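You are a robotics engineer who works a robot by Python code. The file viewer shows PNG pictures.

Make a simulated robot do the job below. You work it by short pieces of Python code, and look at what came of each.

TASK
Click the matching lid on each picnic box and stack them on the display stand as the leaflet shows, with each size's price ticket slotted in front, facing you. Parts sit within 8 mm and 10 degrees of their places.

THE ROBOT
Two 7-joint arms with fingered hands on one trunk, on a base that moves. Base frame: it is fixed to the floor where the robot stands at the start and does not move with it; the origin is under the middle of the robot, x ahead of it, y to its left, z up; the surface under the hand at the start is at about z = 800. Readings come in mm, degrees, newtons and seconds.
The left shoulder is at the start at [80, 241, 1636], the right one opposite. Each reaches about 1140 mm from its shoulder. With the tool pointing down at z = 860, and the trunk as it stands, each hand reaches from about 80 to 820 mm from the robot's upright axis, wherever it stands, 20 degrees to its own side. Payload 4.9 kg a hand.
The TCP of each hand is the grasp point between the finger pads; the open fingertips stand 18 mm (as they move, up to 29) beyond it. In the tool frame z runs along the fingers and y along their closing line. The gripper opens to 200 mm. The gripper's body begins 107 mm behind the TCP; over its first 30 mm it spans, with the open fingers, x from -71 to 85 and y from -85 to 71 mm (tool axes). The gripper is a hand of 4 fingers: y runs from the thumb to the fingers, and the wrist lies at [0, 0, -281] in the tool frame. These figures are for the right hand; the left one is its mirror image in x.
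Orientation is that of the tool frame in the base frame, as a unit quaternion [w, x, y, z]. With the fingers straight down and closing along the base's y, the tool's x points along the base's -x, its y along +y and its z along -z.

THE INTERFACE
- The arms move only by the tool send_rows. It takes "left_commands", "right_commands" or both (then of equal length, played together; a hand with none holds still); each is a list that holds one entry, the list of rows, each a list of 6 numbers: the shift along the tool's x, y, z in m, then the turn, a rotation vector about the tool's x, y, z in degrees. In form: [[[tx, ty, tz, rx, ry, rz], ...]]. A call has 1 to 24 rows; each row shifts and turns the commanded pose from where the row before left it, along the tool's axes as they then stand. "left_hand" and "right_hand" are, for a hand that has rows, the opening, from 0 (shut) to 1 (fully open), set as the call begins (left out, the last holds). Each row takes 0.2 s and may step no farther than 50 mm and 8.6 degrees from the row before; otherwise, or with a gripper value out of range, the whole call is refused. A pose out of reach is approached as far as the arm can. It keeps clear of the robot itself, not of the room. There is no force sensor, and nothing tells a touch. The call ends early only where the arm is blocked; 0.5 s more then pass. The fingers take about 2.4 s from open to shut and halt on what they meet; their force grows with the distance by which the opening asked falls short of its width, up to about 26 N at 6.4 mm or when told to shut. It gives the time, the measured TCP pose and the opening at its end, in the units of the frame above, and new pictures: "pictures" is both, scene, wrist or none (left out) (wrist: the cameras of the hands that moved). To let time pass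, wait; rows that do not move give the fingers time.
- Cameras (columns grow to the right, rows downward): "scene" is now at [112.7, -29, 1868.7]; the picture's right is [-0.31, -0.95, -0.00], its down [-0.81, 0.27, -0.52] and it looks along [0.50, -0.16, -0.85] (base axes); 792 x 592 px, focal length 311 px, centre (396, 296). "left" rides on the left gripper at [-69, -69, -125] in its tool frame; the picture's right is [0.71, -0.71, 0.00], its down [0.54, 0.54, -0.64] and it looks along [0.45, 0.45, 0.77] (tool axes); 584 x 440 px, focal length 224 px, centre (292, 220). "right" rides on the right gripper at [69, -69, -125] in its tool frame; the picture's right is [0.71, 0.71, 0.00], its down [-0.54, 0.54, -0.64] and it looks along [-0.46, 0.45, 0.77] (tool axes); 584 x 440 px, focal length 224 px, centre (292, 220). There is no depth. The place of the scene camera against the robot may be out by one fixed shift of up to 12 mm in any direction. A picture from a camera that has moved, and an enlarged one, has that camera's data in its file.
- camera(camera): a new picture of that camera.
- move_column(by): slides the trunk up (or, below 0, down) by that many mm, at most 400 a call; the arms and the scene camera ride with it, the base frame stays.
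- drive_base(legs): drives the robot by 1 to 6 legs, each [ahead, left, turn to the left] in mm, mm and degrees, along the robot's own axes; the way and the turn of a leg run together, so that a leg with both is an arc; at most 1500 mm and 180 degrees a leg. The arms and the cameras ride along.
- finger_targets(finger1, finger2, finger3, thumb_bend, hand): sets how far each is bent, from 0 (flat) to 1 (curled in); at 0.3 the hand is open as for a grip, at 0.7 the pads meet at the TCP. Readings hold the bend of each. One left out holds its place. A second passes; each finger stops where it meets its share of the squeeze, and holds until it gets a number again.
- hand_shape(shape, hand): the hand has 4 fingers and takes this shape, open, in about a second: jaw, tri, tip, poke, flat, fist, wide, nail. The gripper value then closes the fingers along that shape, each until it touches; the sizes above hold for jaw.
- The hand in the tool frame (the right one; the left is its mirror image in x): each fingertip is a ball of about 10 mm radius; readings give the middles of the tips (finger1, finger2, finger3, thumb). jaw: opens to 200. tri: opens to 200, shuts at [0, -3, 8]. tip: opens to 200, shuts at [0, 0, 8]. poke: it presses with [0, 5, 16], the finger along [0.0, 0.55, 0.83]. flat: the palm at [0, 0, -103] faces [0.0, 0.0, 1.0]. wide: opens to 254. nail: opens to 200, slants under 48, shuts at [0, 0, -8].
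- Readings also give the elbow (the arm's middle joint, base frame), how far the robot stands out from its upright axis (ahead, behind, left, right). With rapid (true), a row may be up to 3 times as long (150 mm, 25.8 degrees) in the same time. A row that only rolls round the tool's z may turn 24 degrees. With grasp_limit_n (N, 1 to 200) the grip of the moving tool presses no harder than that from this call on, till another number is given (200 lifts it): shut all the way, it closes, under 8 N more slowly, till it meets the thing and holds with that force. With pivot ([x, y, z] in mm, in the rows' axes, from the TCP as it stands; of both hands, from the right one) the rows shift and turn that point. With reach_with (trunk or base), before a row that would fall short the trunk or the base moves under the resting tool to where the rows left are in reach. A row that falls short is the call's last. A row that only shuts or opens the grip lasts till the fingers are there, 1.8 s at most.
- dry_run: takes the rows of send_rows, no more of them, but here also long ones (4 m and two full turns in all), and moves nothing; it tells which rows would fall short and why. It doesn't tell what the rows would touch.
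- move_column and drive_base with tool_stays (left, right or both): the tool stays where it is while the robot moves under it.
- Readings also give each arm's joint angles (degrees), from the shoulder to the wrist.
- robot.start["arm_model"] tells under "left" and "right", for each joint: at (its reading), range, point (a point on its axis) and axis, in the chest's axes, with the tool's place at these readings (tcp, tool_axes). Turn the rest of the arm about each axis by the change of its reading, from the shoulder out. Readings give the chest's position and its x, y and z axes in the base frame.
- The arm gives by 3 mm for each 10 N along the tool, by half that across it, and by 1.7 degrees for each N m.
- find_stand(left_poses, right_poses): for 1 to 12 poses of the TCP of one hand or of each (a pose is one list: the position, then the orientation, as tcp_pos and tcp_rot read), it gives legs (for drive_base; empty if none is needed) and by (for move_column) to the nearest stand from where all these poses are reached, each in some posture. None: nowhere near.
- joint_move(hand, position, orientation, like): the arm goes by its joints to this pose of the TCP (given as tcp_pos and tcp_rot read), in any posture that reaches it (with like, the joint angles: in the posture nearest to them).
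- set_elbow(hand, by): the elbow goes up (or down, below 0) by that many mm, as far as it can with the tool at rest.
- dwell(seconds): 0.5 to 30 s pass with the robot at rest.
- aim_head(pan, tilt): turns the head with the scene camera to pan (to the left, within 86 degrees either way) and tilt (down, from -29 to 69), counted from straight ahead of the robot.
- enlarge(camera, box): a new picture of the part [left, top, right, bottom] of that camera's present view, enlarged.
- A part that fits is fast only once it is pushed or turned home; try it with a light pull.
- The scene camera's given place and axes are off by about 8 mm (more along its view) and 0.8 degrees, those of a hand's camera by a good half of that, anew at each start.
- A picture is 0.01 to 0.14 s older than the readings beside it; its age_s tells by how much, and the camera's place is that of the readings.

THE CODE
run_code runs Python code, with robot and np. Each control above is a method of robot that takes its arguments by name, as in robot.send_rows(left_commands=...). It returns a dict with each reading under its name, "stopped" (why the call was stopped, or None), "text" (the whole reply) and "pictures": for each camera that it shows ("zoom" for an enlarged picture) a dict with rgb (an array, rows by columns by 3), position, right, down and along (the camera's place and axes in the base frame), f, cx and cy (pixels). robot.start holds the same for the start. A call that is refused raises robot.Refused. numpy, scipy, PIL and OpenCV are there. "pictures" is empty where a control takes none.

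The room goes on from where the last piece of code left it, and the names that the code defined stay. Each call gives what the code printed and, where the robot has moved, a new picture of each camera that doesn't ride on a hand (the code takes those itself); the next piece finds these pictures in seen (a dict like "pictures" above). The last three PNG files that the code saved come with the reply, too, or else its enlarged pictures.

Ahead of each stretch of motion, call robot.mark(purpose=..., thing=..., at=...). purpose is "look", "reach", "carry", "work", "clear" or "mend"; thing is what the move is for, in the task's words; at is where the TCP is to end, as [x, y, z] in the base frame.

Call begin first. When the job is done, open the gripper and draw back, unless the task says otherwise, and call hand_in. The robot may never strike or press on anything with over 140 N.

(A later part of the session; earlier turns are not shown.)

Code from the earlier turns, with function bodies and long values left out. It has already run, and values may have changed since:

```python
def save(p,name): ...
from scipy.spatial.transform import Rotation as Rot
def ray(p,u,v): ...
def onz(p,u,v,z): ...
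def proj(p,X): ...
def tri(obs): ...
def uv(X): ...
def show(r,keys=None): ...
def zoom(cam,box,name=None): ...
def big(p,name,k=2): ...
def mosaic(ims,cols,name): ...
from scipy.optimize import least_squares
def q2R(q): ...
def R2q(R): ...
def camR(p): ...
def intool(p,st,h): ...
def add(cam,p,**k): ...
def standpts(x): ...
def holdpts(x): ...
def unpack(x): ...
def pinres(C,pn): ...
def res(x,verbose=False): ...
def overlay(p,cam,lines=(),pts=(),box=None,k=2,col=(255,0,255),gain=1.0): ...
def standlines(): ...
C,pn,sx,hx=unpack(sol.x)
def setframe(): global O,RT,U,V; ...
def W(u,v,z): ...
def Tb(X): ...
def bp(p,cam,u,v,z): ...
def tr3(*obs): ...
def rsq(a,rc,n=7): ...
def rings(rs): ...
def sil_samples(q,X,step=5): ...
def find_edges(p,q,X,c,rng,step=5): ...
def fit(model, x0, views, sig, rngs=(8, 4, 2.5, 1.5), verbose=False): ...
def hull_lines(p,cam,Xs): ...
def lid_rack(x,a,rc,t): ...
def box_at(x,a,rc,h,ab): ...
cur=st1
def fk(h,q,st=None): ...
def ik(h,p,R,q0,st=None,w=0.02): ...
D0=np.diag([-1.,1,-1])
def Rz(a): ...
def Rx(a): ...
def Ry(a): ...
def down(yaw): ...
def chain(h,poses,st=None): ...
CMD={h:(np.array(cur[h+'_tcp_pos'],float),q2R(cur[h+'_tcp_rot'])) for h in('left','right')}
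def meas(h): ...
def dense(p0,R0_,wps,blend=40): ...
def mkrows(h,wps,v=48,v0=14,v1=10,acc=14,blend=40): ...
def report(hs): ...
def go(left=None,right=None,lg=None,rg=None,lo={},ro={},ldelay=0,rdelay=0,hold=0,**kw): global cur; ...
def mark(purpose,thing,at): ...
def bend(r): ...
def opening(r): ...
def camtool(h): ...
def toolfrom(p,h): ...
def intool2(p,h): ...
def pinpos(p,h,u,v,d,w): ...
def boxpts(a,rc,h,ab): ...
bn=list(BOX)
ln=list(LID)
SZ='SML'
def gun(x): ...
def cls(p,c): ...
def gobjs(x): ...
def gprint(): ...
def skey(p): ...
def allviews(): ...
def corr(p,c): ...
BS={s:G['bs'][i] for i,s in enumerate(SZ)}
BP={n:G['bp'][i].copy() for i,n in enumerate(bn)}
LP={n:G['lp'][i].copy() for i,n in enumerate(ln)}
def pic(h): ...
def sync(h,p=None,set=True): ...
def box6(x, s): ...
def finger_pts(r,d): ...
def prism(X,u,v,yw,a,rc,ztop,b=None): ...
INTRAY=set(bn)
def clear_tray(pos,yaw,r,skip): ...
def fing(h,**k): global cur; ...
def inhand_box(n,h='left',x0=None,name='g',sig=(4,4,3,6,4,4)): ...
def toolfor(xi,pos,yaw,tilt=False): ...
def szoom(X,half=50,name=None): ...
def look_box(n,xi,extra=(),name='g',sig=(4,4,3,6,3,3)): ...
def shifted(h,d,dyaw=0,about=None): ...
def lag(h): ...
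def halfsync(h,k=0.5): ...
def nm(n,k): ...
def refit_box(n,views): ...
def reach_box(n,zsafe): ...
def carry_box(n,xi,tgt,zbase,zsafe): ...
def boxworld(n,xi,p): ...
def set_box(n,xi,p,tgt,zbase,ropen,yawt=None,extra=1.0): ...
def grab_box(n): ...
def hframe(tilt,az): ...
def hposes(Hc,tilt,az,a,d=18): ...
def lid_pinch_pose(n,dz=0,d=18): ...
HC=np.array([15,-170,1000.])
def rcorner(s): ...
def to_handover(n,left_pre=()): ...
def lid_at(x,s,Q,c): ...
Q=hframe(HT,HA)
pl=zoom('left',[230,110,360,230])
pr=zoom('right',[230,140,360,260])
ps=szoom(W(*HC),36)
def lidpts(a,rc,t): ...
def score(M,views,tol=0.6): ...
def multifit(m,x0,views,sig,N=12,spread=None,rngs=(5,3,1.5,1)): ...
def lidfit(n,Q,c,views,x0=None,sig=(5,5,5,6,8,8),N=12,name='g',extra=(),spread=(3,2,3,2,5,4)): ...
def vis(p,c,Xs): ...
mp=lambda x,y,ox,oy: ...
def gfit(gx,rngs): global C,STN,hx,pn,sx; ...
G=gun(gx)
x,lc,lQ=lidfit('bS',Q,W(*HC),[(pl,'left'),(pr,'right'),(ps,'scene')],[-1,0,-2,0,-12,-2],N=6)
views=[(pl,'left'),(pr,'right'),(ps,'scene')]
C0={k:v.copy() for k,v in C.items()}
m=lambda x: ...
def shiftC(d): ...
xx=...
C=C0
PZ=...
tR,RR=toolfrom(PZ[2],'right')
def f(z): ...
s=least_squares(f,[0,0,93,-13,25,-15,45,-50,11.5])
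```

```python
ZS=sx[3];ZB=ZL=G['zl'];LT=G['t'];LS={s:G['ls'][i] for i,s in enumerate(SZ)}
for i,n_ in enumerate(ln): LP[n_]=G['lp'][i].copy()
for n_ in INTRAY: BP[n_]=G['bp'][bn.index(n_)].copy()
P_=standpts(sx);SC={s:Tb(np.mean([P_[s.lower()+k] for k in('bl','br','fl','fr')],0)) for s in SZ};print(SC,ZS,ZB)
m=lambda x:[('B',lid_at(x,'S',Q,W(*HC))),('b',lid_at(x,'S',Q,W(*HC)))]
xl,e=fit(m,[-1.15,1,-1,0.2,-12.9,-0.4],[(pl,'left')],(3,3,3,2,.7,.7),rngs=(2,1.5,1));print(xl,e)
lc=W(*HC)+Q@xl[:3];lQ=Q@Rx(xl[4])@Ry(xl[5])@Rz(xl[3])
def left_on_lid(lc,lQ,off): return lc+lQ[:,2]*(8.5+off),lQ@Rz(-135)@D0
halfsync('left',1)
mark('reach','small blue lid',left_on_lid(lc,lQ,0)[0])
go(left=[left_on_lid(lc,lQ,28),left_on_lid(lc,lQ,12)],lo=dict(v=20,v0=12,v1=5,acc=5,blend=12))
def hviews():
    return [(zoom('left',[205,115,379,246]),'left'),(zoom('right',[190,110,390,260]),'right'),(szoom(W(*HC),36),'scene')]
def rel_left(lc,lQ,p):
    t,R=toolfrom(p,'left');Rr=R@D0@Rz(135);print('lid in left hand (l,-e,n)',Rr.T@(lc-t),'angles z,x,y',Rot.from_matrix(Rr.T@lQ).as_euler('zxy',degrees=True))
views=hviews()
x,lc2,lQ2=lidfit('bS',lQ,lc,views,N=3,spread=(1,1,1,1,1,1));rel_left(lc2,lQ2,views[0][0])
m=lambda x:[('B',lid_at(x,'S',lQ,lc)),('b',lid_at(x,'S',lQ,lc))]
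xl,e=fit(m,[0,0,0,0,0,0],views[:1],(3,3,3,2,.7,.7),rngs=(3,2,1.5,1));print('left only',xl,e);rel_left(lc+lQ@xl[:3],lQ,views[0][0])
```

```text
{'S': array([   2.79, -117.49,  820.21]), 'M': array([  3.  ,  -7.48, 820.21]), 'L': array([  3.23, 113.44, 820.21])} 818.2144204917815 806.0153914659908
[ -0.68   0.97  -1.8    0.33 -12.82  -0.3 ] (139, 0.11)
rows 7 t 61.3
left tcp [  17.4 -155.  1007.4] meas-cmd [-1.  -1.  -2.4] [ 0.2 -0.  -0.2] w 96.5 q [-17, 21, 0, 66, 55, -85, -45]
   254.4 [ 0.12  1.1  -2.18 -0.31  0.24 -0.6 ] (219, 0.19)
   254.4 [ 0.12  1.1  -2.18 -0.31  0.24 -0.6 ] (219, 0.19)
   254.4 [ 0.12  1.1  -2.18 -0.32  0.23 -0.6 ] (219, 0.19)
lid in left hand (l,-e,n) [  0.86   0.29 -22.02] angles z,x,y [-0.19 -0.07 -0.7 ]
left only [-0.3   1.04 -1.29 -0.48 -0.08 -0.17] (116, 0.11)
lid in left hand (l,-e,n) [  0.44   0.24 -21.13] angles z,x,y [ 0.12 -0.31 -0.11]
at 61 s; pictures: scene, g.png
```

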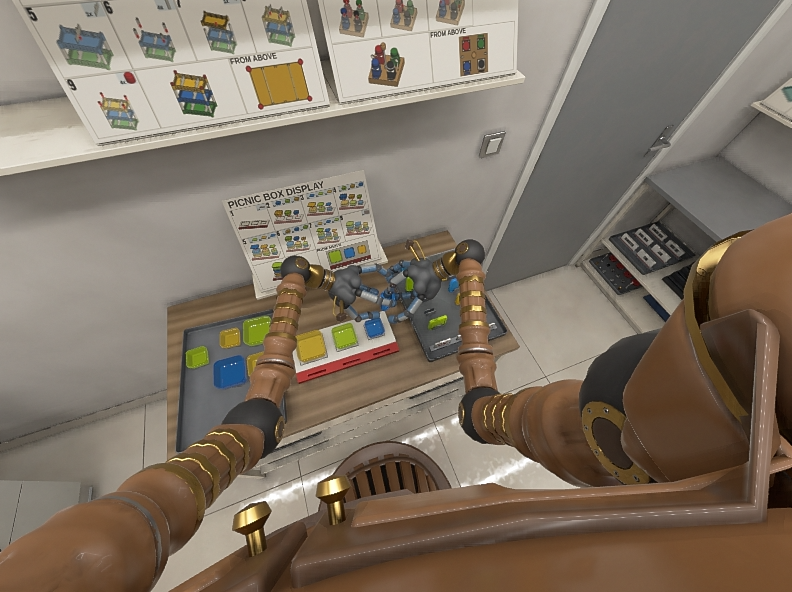

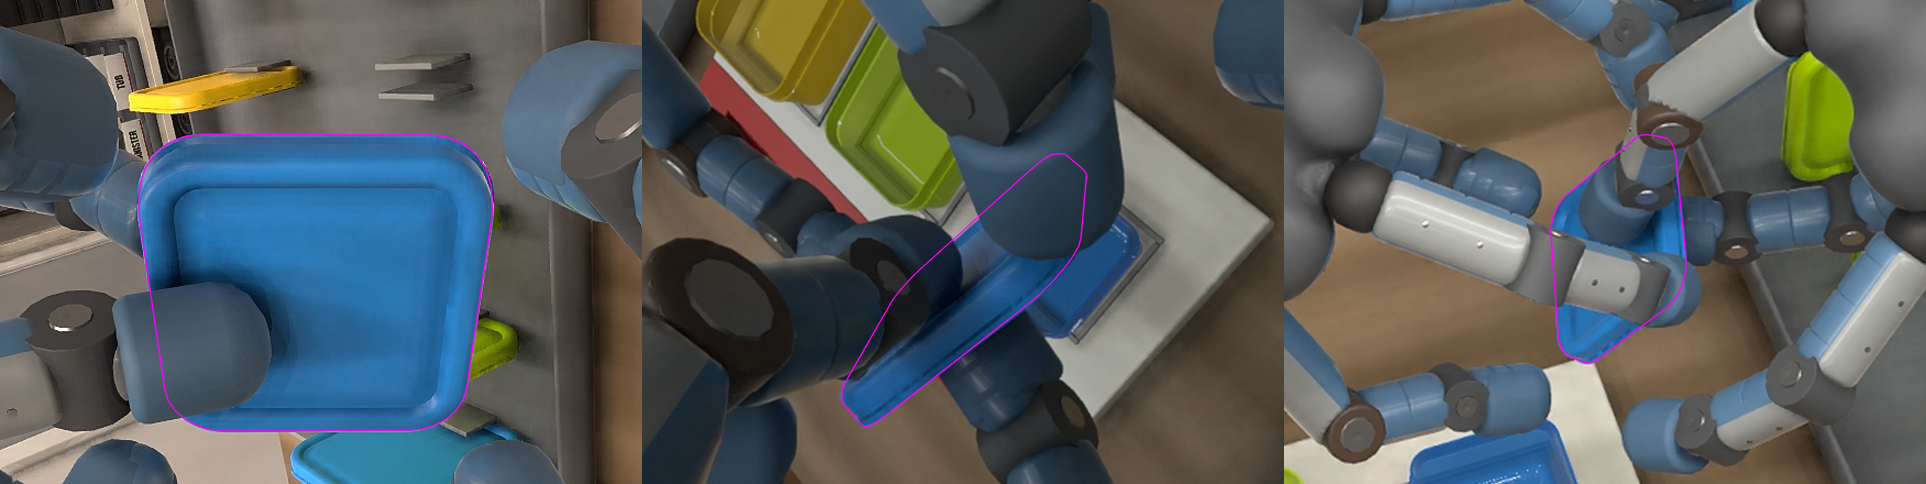

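```python
def toolshift(h,d): p,R=CMD[h];return p+R@np.array(d,float),R
go(left=[shifted('left',RT.T@(lQ@[0.5,0.2,-13]))],lo=dict(v=8,v0=6,v1=3,acc=3))
go(left=[],hold=1,lg=0,grasp_limit_n=14)
show(cur,['fingertips','left_bend'])
views=hviews()
x,lc2,lQ2=lidfit('bS',lQ,lc,views,N=2,spread=(1,1,1,1,1,1));rel_left(lc2,lQ2,views[0][0])
```

```text
rows 3 t 62.3
left tcp [  15.6 -164.5 1000.6] meas-cmd [-0.6 -0.1 -1.6] [ 0.2 -0.  -0.2] w 96.5 q [-18, 21, 0, 65, 55, -84, -45]
rows 1 t 63.6
left tcp [  15.5 -164.3 1000.4] meas-cmd [-0.8  0.  -1.8] [ 0.3  0.  -0.1] w 74.3 q [-18, 21, 0, 65, 55, -84, -45]
left_bend : [0.55, 0.55, 0.55, 0.55]
left_fingertips : [[-47.0, 0.2, 8.1], [0.0, 47.9, 8.3], [46.8, 0.0, 8.0], [-0.3, -47.0, 8.3]]
right_fingertips : [[80.8, -0.6, 9.4], [0.2, 7.2, 5.6], [-80.4, 0.5, 9.2], [0.3, -10.9, 8.8]]
   187.0 [ 0.78  0.76 -2.14 -0.3  -0.31 -0.89] (169, 0.22)
   187.0 [ 0.77  0.75 -2.12 -0.29 -0.25 -0.9 ] (170, 0.21)
lid in left hand (l,-e,n) [ 0.34  0.07 -9.32] angles z,x,y [-0.36 -0.62 -0.88]
at 64 s; pictures: scene, g.png
```

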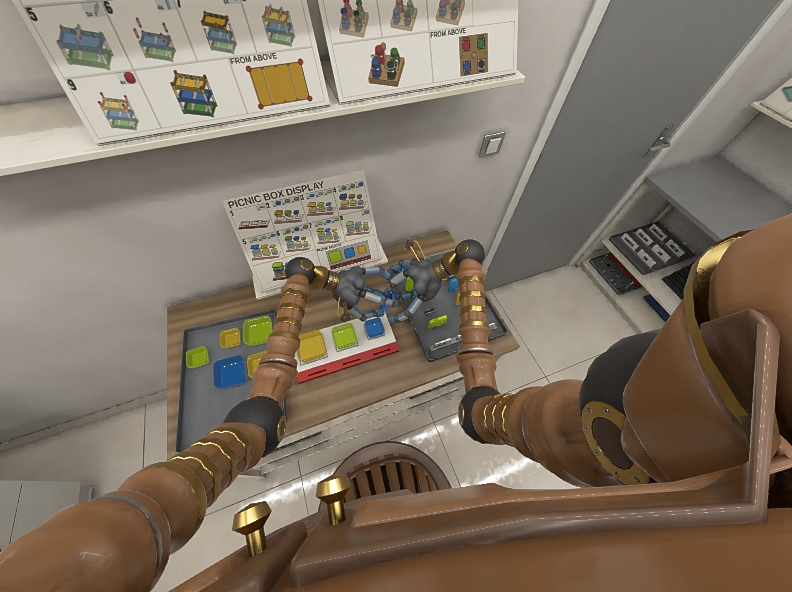

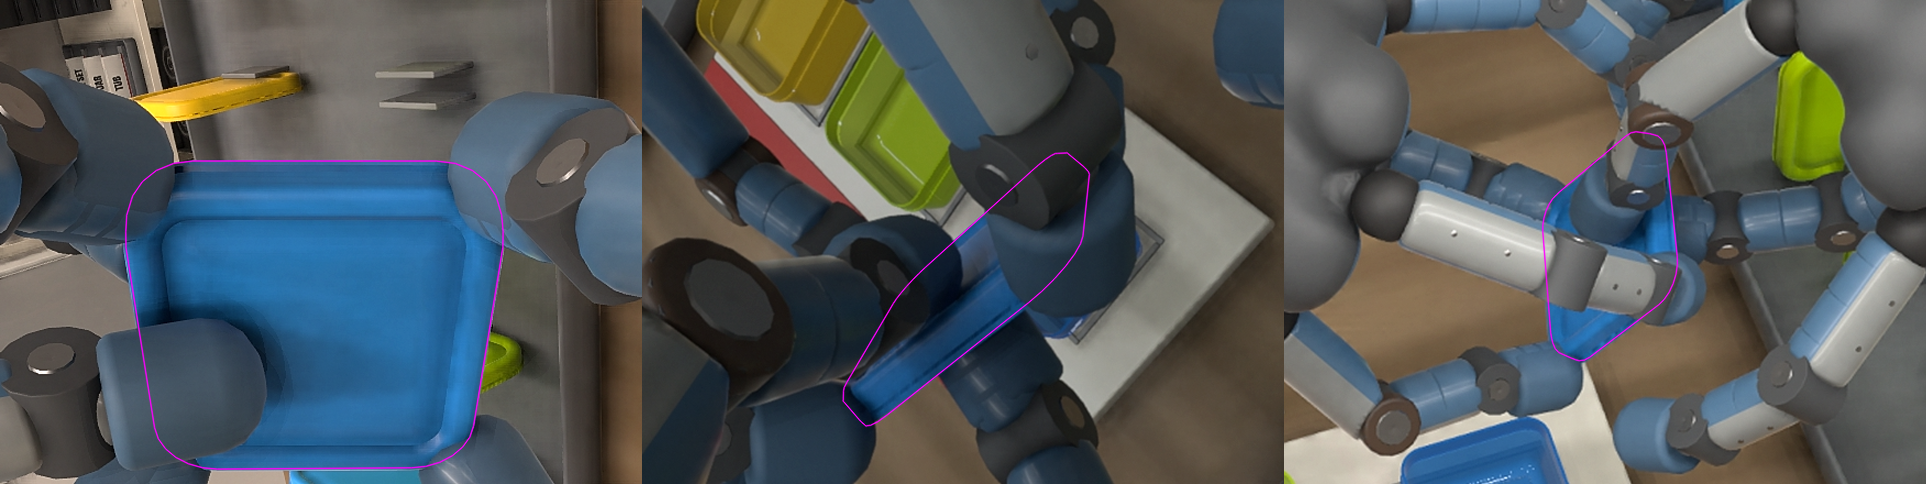

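```python
def lid_in_left(n,x0=None,name='g',sig=(2,2,2,3,2,2),extra=(),more=True):
    s=n[1];hw={'S':95,'M':110,'L':130}[s];p=zoom('left',[292-hw,190-hw*.75,292+hw,190+hw*.75]);t,R=toolfrom(p,'left');Rr=R@D0@Rz(135)
    views=[(p,'left')]+([(szoom(t,40),'scene')] if more else [])
    m=lambda x:[(n[0].upper(),lid_at(x,s,Rr,t))]+([('b',lid_at(x,s,Rr,t))] if n[0]=='b' else [])
    x,e=fit(m,[0,0,-9,0,0,0] if x0 is None else x0,views,sig,rngs=(3,2,1.5,1));X=lid_at(x,s,Rr,t)
    c=t+Rr@x[:3];Ql=Rr@Rx(x[4])@Ry(x[5])@Rz(x[3])
    print(n,'lid in left',x,e,'| at',Tb(c),'yaw,tilts',Rot.from_matrix(RT.T@Ql).as_euler('zxy',degrees=True))
    mosaic([overlay(p_,c_,hull_lines(p_,c_,[X]+list(extra)),k=1.3,gain=1.1,box=None if c_!='scene' else (104,76,688,516)) for p_,c_ in views],2,name)
    return x,c,Ql
mark('clear','small blue lid',toolshift('right',[0,0,-45])[0])
fing('right',finger2=bend(21),thumb=bend(21))
xl,c_,Q_=lid_in_left('bS',name='g0',more=False)
assert np.abs(xl[:2]).max()<2.5 and abs(xl[2]+9)<2.5 and np.abs(xl[3:]).max()<4
RIM={s:ZS+BS[s][2] for s in SZ};BXY={'S':np.array([2.6,-118.8]),'M':np.array([3.0,-8.2]),'L':np.array([2.9,113.])};BYAW={s:0. for s in SZ}
def lid_pose(s,xl,zmid):
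    Rr=RT@Rz(BYAW[s]-xl[3]);return W(*BXY[s],zmid)-Rr@xl[:3],Rr@Rz(-135)@D0
def from_handover(n,xl,nxt,hover=16):
    s=n[1];pt,Rt=lid_pose(s,xl,RIM[s]+hover);t1=Tb(pt);zs=max(max(RIM.values())+55,t1[2]+35)
    rw=[toolshift('right',[0,0,-50])]
    if nxt: rw+=nxt
    mark('carry',nm(n,'lid'),pt-[0,0,hover])
    go(left=[(W(t1[0],t1[1]-(10 if s!='S' else 0),max(zs,955)),Rt),(pt,Rt)],right=rw,ldelay=3,lo=dict(v0=8,acc=12,v1=6,blend=40),ro=dict(v0=10,acc=12,v1=8,blend=30))
def above_lid(n):
    p,R=lid_pinch_pose(n);u,v,_=LP[n];return [(W(u*.7,v+25,985),R),(W(u,v,max(Tb(p)[2]+42,935)),R)]
from_handover('bS',xl,above_lid('gM'))
show(cur,['left_fingertips'])
xl,c_,Q_=lid_in_left('bS',xl,extra=[box6([*BXY['S'],RIM['S'],0,0,0],'S')])
```

```text
right bend [0.41, 0.65, 0.41, 0.65] tips [[80.8, -0.6, 9.4], [-0.1, 20.9, 8.1], [-80.4, 0.5, 9.2], [0.5, -21.9, 9.3]] w 69.5 None
bS lid in left [ 0.05 -0.19 -7.87 -0.28 -0.65 -0.6 ] (81, 0.07) | at [  14.72 -170.66  997.22] yaw,tilts [-23.92 -52.83  19.02]
rows 20 t 68.8
left tcp [   2.8 -119.3  871.1] meas-cmd [ 0.2 -0.7 -1.2] [-0.1 -0.1 -0.3] w 74.3 q [-27, 25, -14, 58, 6, -82, -4]
right tcp [  68.9 -340.8  935.1] meas-cmd [-0.3  0.3  0.1] [0.5 0.3 0.3] w 69.4 q [19, 19, -12, 76, 4, -95, -10]
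left_fingertips : [[-45.9, 0.1, 6.7], [0.0, 47.9, 8.3], [46.8, 0.0, 8.0], [0.5, -45.7, 7.9]]
bS lid in left [ 0.55 -0.23 -8.03 -0.13 -0.37  0.27] (92, 0.04) | at [   2.38 -118.69  863.98] yaw,tilts [-0.2  -0.39  0.03]
at 69 s; pictures: scene, g0.png, g.png
```

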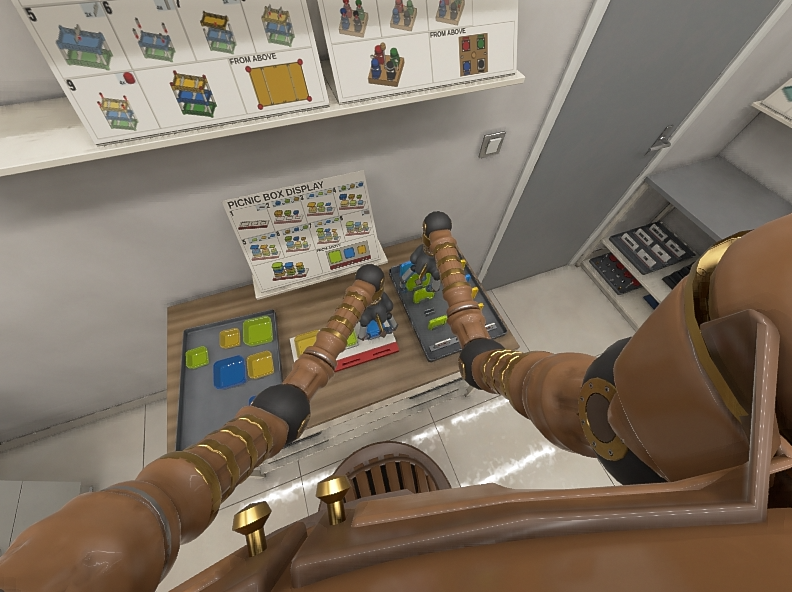

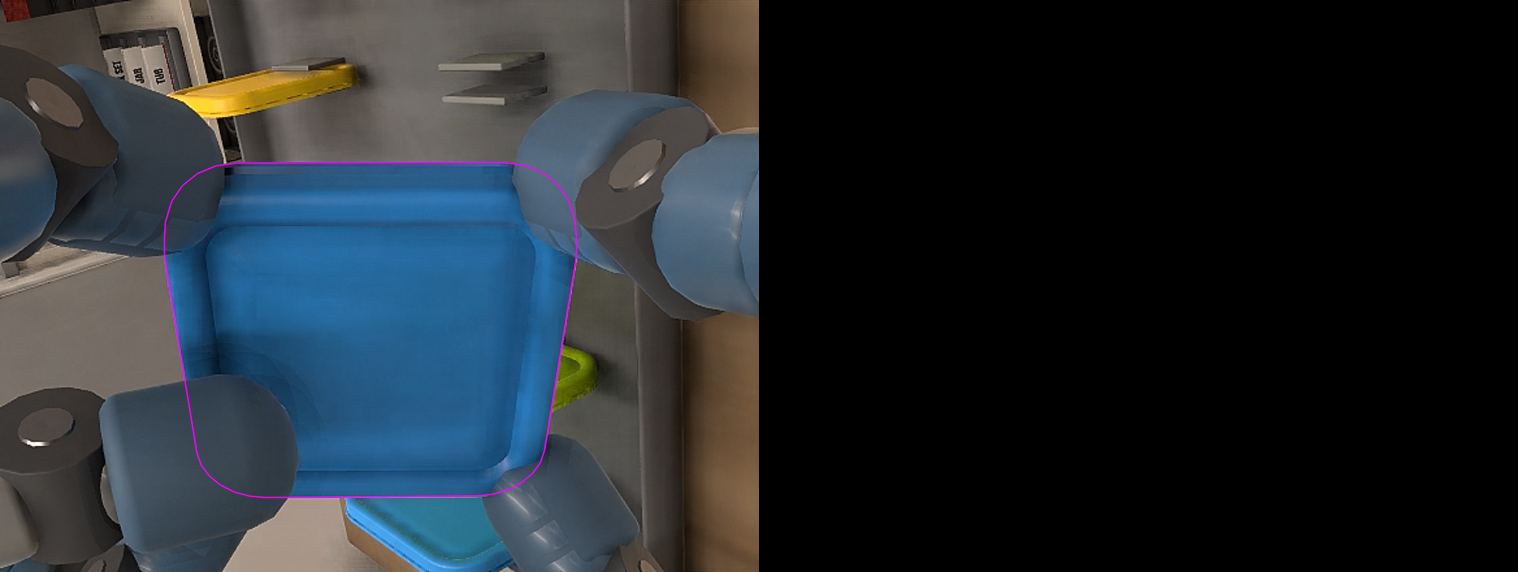

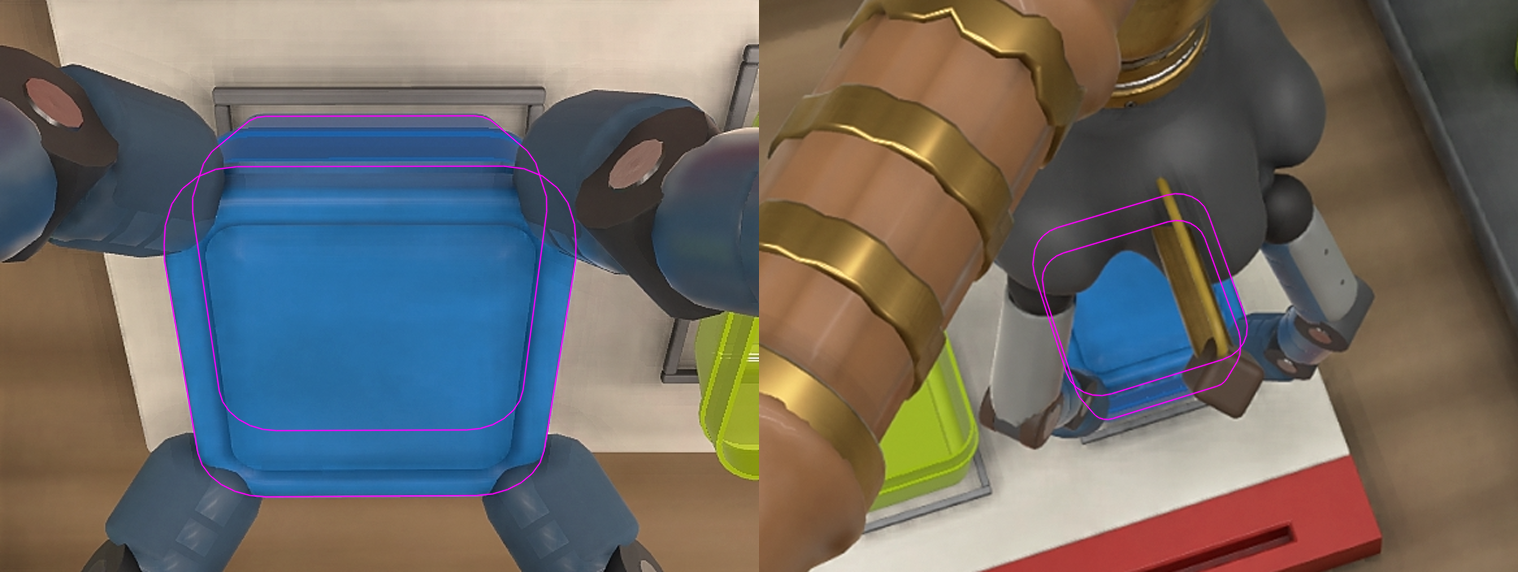

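```python
halfsync('left',1)
mark('work','small blue lid',shifted('left',[0,0,-18])[0])
def press_step(n,d,xl,v=5,name='g'):
    go(left=[shifted('left',d)],lo=dict(v=v,v0=v,v1=2.5,acc=2));print('lag',lag('left'),cur['left_fingertips'])
    return lid_in_left(n,xl,name=name,sig=(2,2,4,3,3,3))
xl,c_,Q_=press_step('bS',[.2,-.1,-13],xl,name='g0')
xl,c_,Q_=press_step('bS',[0,0,-4],xl,v=3)
```

```text
rows 4 t 70.1
left tcp [   1.9 -120.   862. ] meas-cmd [-0.1 -1.4  3. ] [0.1 0.5 0. ] w 74.8 q [-28, 26, -14, 55, 6, -81, -4]
lag [1.03 0.59 3.41] [[-45.9, 0.1, 6.7], [0.0, 47.9, 8.3], [46.8, 0.0, 8.0], [0.5, -45.7, 7.9]]
bS lid in left [ 0.77 -0.26 -7.12  0.16 -0.05  1.9 ] (97, 0.06) | at [   3.76 -118.23  855.29] yaw,tilts [ 0.07 -0.    2.18]
rows 2 t 70.8
left tcp [   2.6 -119.6  860.6] meas-cmd [ 0.6 -1.1  5.6] [-0.2  0.5  0. ] w 75.0 q [-28, 26, -14, 54, 7, -80, -4]
lag [ 1.35 -1.54  4.47] [[-45.9, 0.1, 6.7], [0.0, 47.9, 8.3], [46.8, 0.0, 8.0], [0.5, -45.7, 7.9]]
bS lid in left [ 1.05 -0.1  -5.94 -0.11 -0.48  3.92] (104, 0.07) | at [   4.36 -120.22  853.54] yaw,tilts [-0.22 -0.62  4.22]
at 71 s; pictures: scene, g0.png, g.png
```

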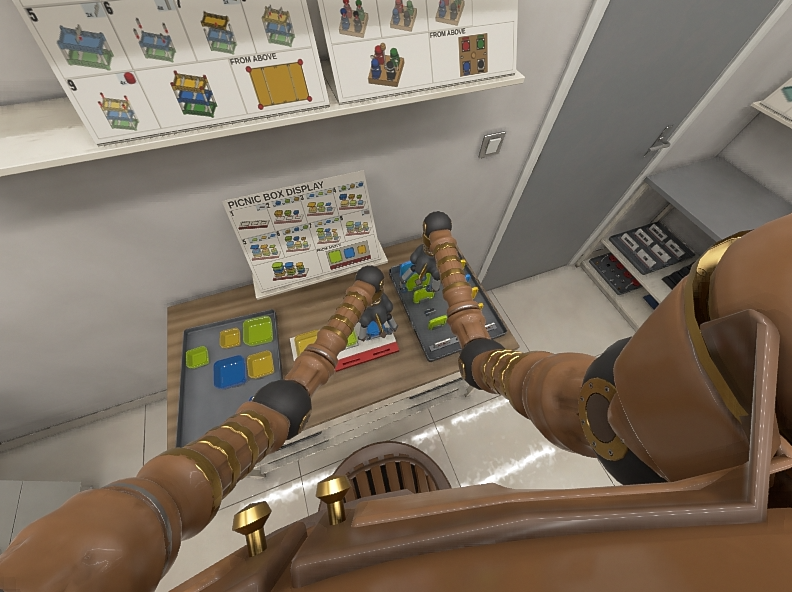

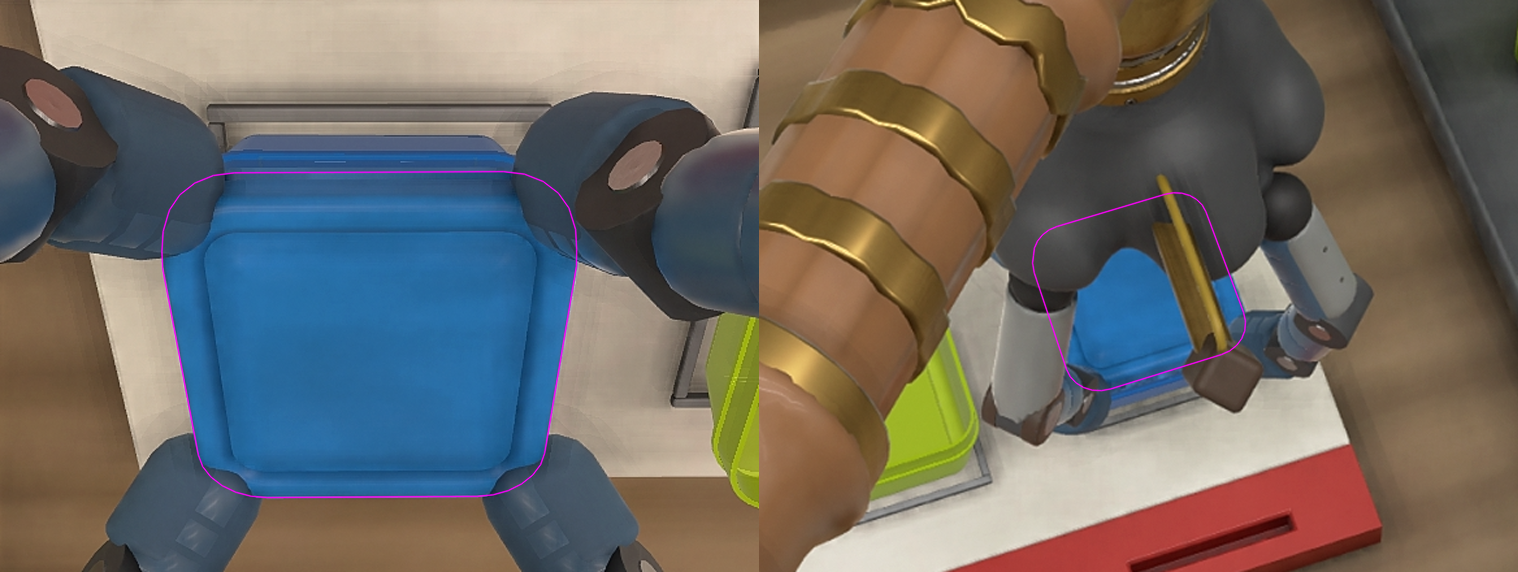

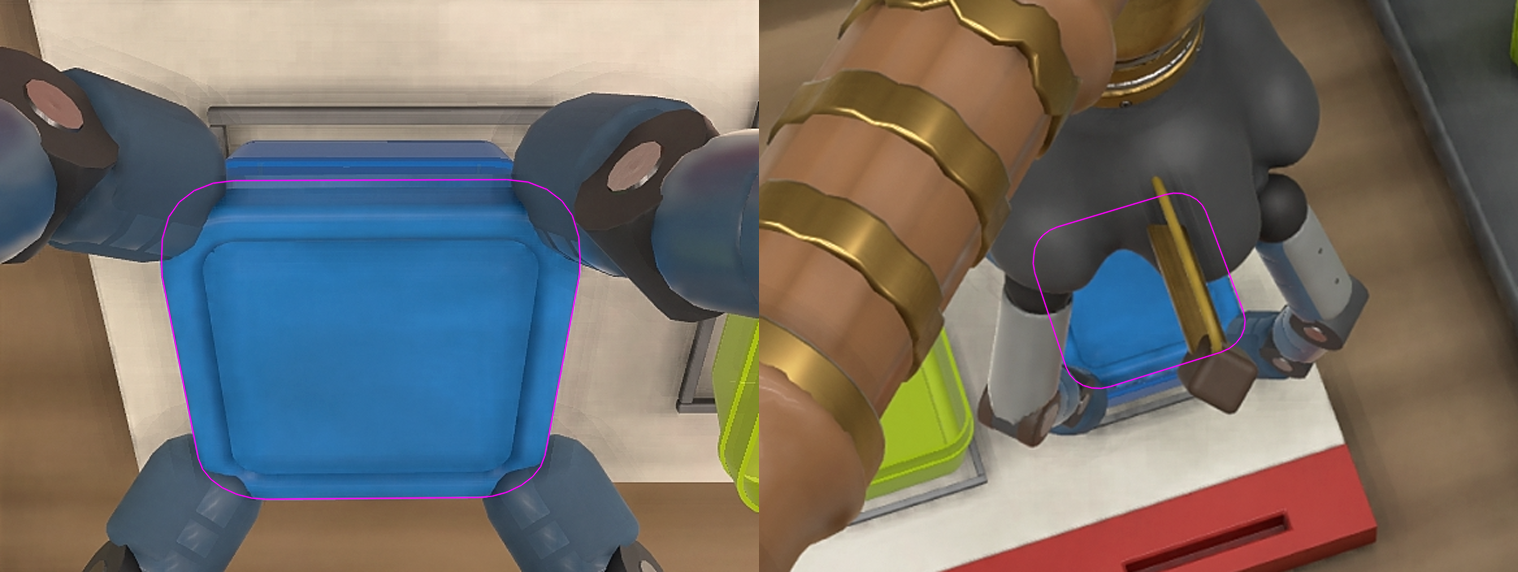

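```python
p=zoom('left',[242,125,342,200]);t,R=toolfrom(p,'left');Rr=R@D0@Rz(135)
Xb=box6([*BXY['S'],RIM['S'],0,0,0],'S');Xl=lid_at(xl,'S',Rr,t)
ring=lambda X,k:X[np.r_[28*k:28*k+28,28*k]]
a=overlay(p,'left',[],k=1.5,gain=1.3);b=overlay(p,'left',[ring(Xb,0),ring(Xb,1),ring(Xb,2),ring(Xl,3)]+standlines()[2:3],k=1.5,gain=1.3)
ps=szoom(W(-30,-118,850),16)
mosaic([a,b,overlay(ps,'scene',[],k=1.1,gain=1.2)],2,'g')
```

```text
at 71 s; pictures: g.png
```

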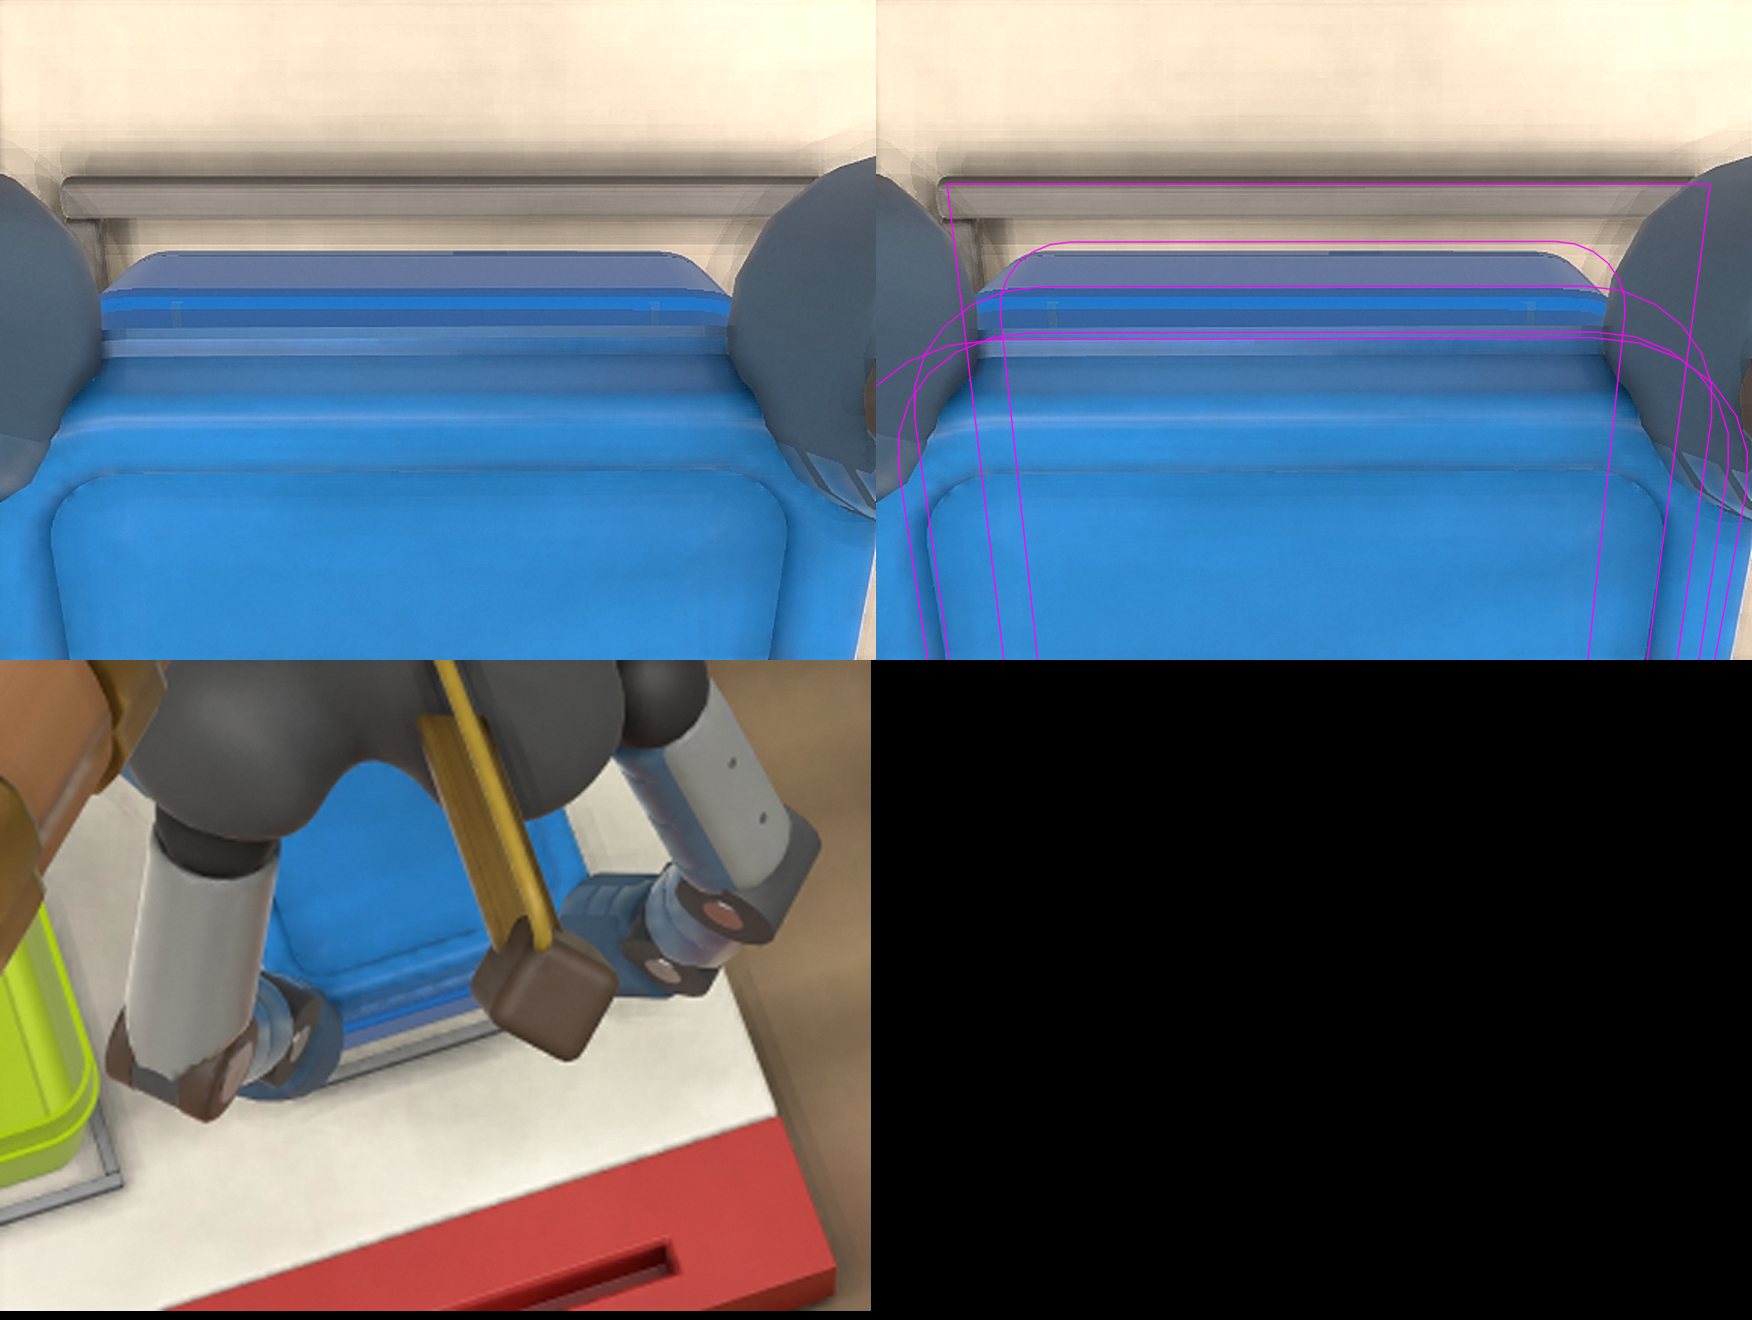

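```python
go(left=[shifted('left',[-0.3,0,4.5]),shifted('left',[-2.0,0,4.5]),shifted('left',[-2.2,0,1])],lo=dict(v=2.5,v0=2.5,v1=2,acc=2,blend=.5));print('lag',lag('left'),cur['left_fingertips'])
xl,c_,Q_=lid_in_left('bS',xl,sig=(2,2,4,3,3,3),name='g0')
def front_look(s,xl,name='g'):
    w={'S':50,'M':62,'L':75}[s];cy={'S':162,'M':150,'L':138}[s]
    p=zoom('left',[292-w,cy-w*.75,292+w,cy+w*.75]);t,R=toolfrom(p,'left');Rr=R@D0@Rz(135)
    Xb=box6([*BXY[s],RIM[s],0,0,0],s);Xl=lid_at(xl,s,Rr,t)
    mosaic([overlay(p,'left',[],k=1.5,gain=1.3),overlay(p,'left',[ring(Xb,0),ring(Xb,1),ring(Xb,2),ring(Xl,3)]+standlines()[2:],k=1.5,gain=1.3)],2,name)
front_look('S',xl)
```

```text
rows 5 t 72.0
left tcp [   0.5 -120.4  857.4] meas-cmd [ 0.8 -1.8  1.4] [-0.1 -0.1  0. ] w 74.8 q [-28, 26, -14, 55, 6, -80, -4]
lag [ 0.19 -1.21  2.21] [[-45.9, 0.1, 6.7], [-1.1, 46.5, 8.9], [46.0, -0.9, 7.6], [0.5, -45.7, 7.9]]
bS lid in left [ 0.62 -0.42 -6.27 -0.58  0.23  1.62] (100, 0.06) | at [   0.65 -120.21  851.95] yaw,tilts [-0.6   0.11  1.21]
at 72 s; pictures: scene, g0.png, g.png
```

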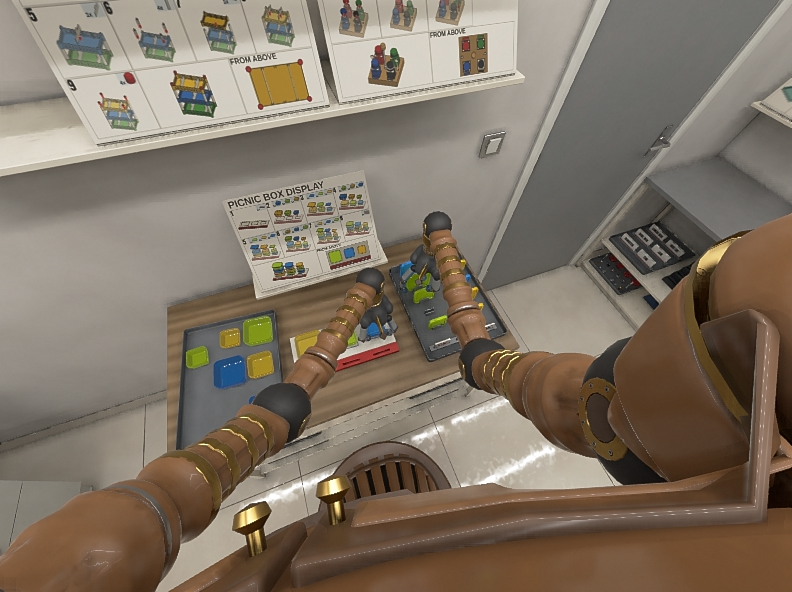

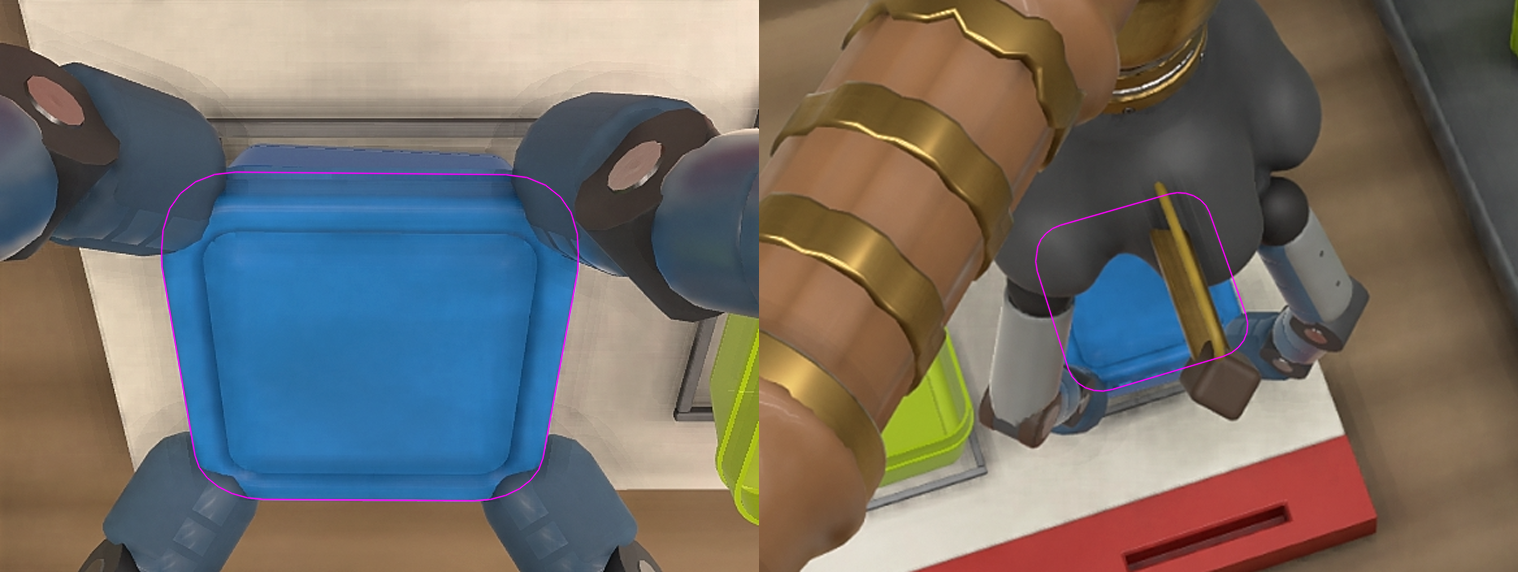

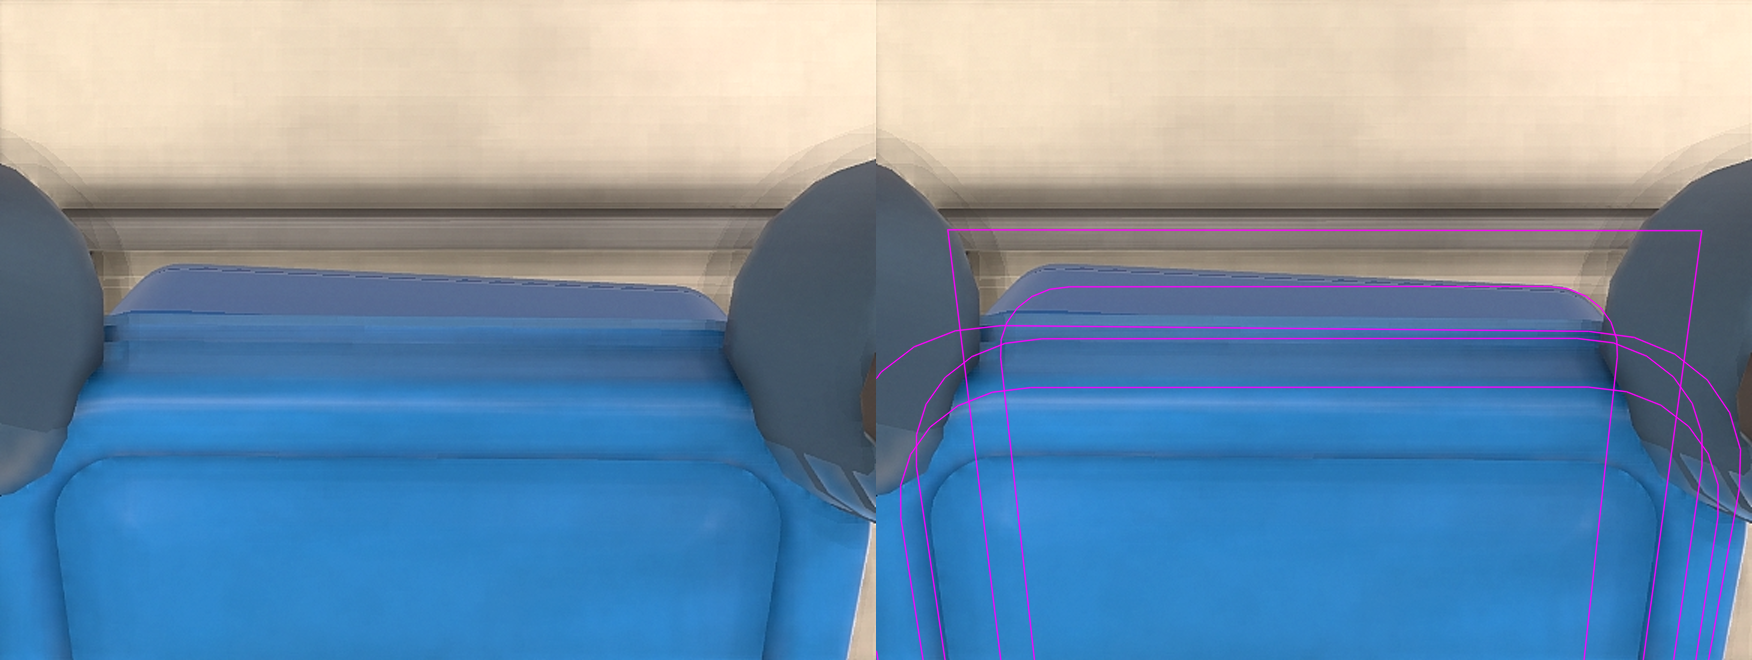

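```python
def lid_rel(n,xl):
    # lid and stand frame from one picture of the left camera
    pass
go(left=[],hold=1,lg=0,grasp_limit_n=200);print(cur['left_fingertips'])
xl,c_,Q_=lid_in_left('bS',xl,sig=(2,2,4,3,3,3),name='g0');print(lag('left'))
go(left=[shifted('left',[-0.8,0,-7])],lo=dict(v=3,v0=3,v1=2,acc=2));print('lag',lag('left'),cur['left_fingertips'])
xl,c_,Q_=lid_in_left('bS',xl,sig=(2,2,4,3,3,3),name='g0')
front_look('S',xl)
```

```text
rows 1 t 72.5
left tcp [   0.4 -120.4  857.1] meas-cmd [ 0.7 -1.8  1.1] [-0.1 -0.3 -0.1] w 74.3 q [-28, 26, -14, 55, 6, -80, -4]
[[-45.9, 0.1, 6.7], [-1.1, 46.1, 8.0], [46.0, -0.9, 7.6], [-0.3, -45.1, 7.8]]
bS lid in left [ 0.61 -0.43 -6.06 -0.47 -0.04  1.32] (101, 0.05) | at [   0.66 -120.19  851.94] yaw,tilts [-0.51 -0.11  0.81]
[ 0.2  -1.19  1.98]
rows 3 t 73.4
left tcp [   1.1 -119.7  856.4] meas-cmd [ 2.1 -1.1  7.4] [ 0.  -0.5  0.2] w 74.4 q [-28, 26, -14, 54, 6, -79, -4]
lag [ 3.13 -0.88  7.73] [[-45.9, 0.1, 6.7], [0.4, 45.7, 8.2], [46.0, -0.9, 7.6], [0.3, -46.2, 8.3]]
bS lid in left [-1.34 -0.24 -4.94 -0.07  0.15 -1.65] (104, 0.11) | at [   0.86 -119.68  851.78] yaw,tilts [-0.12  0.3  -2.43]
at 73 s; pictures: scene, g0.png, g.png
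```

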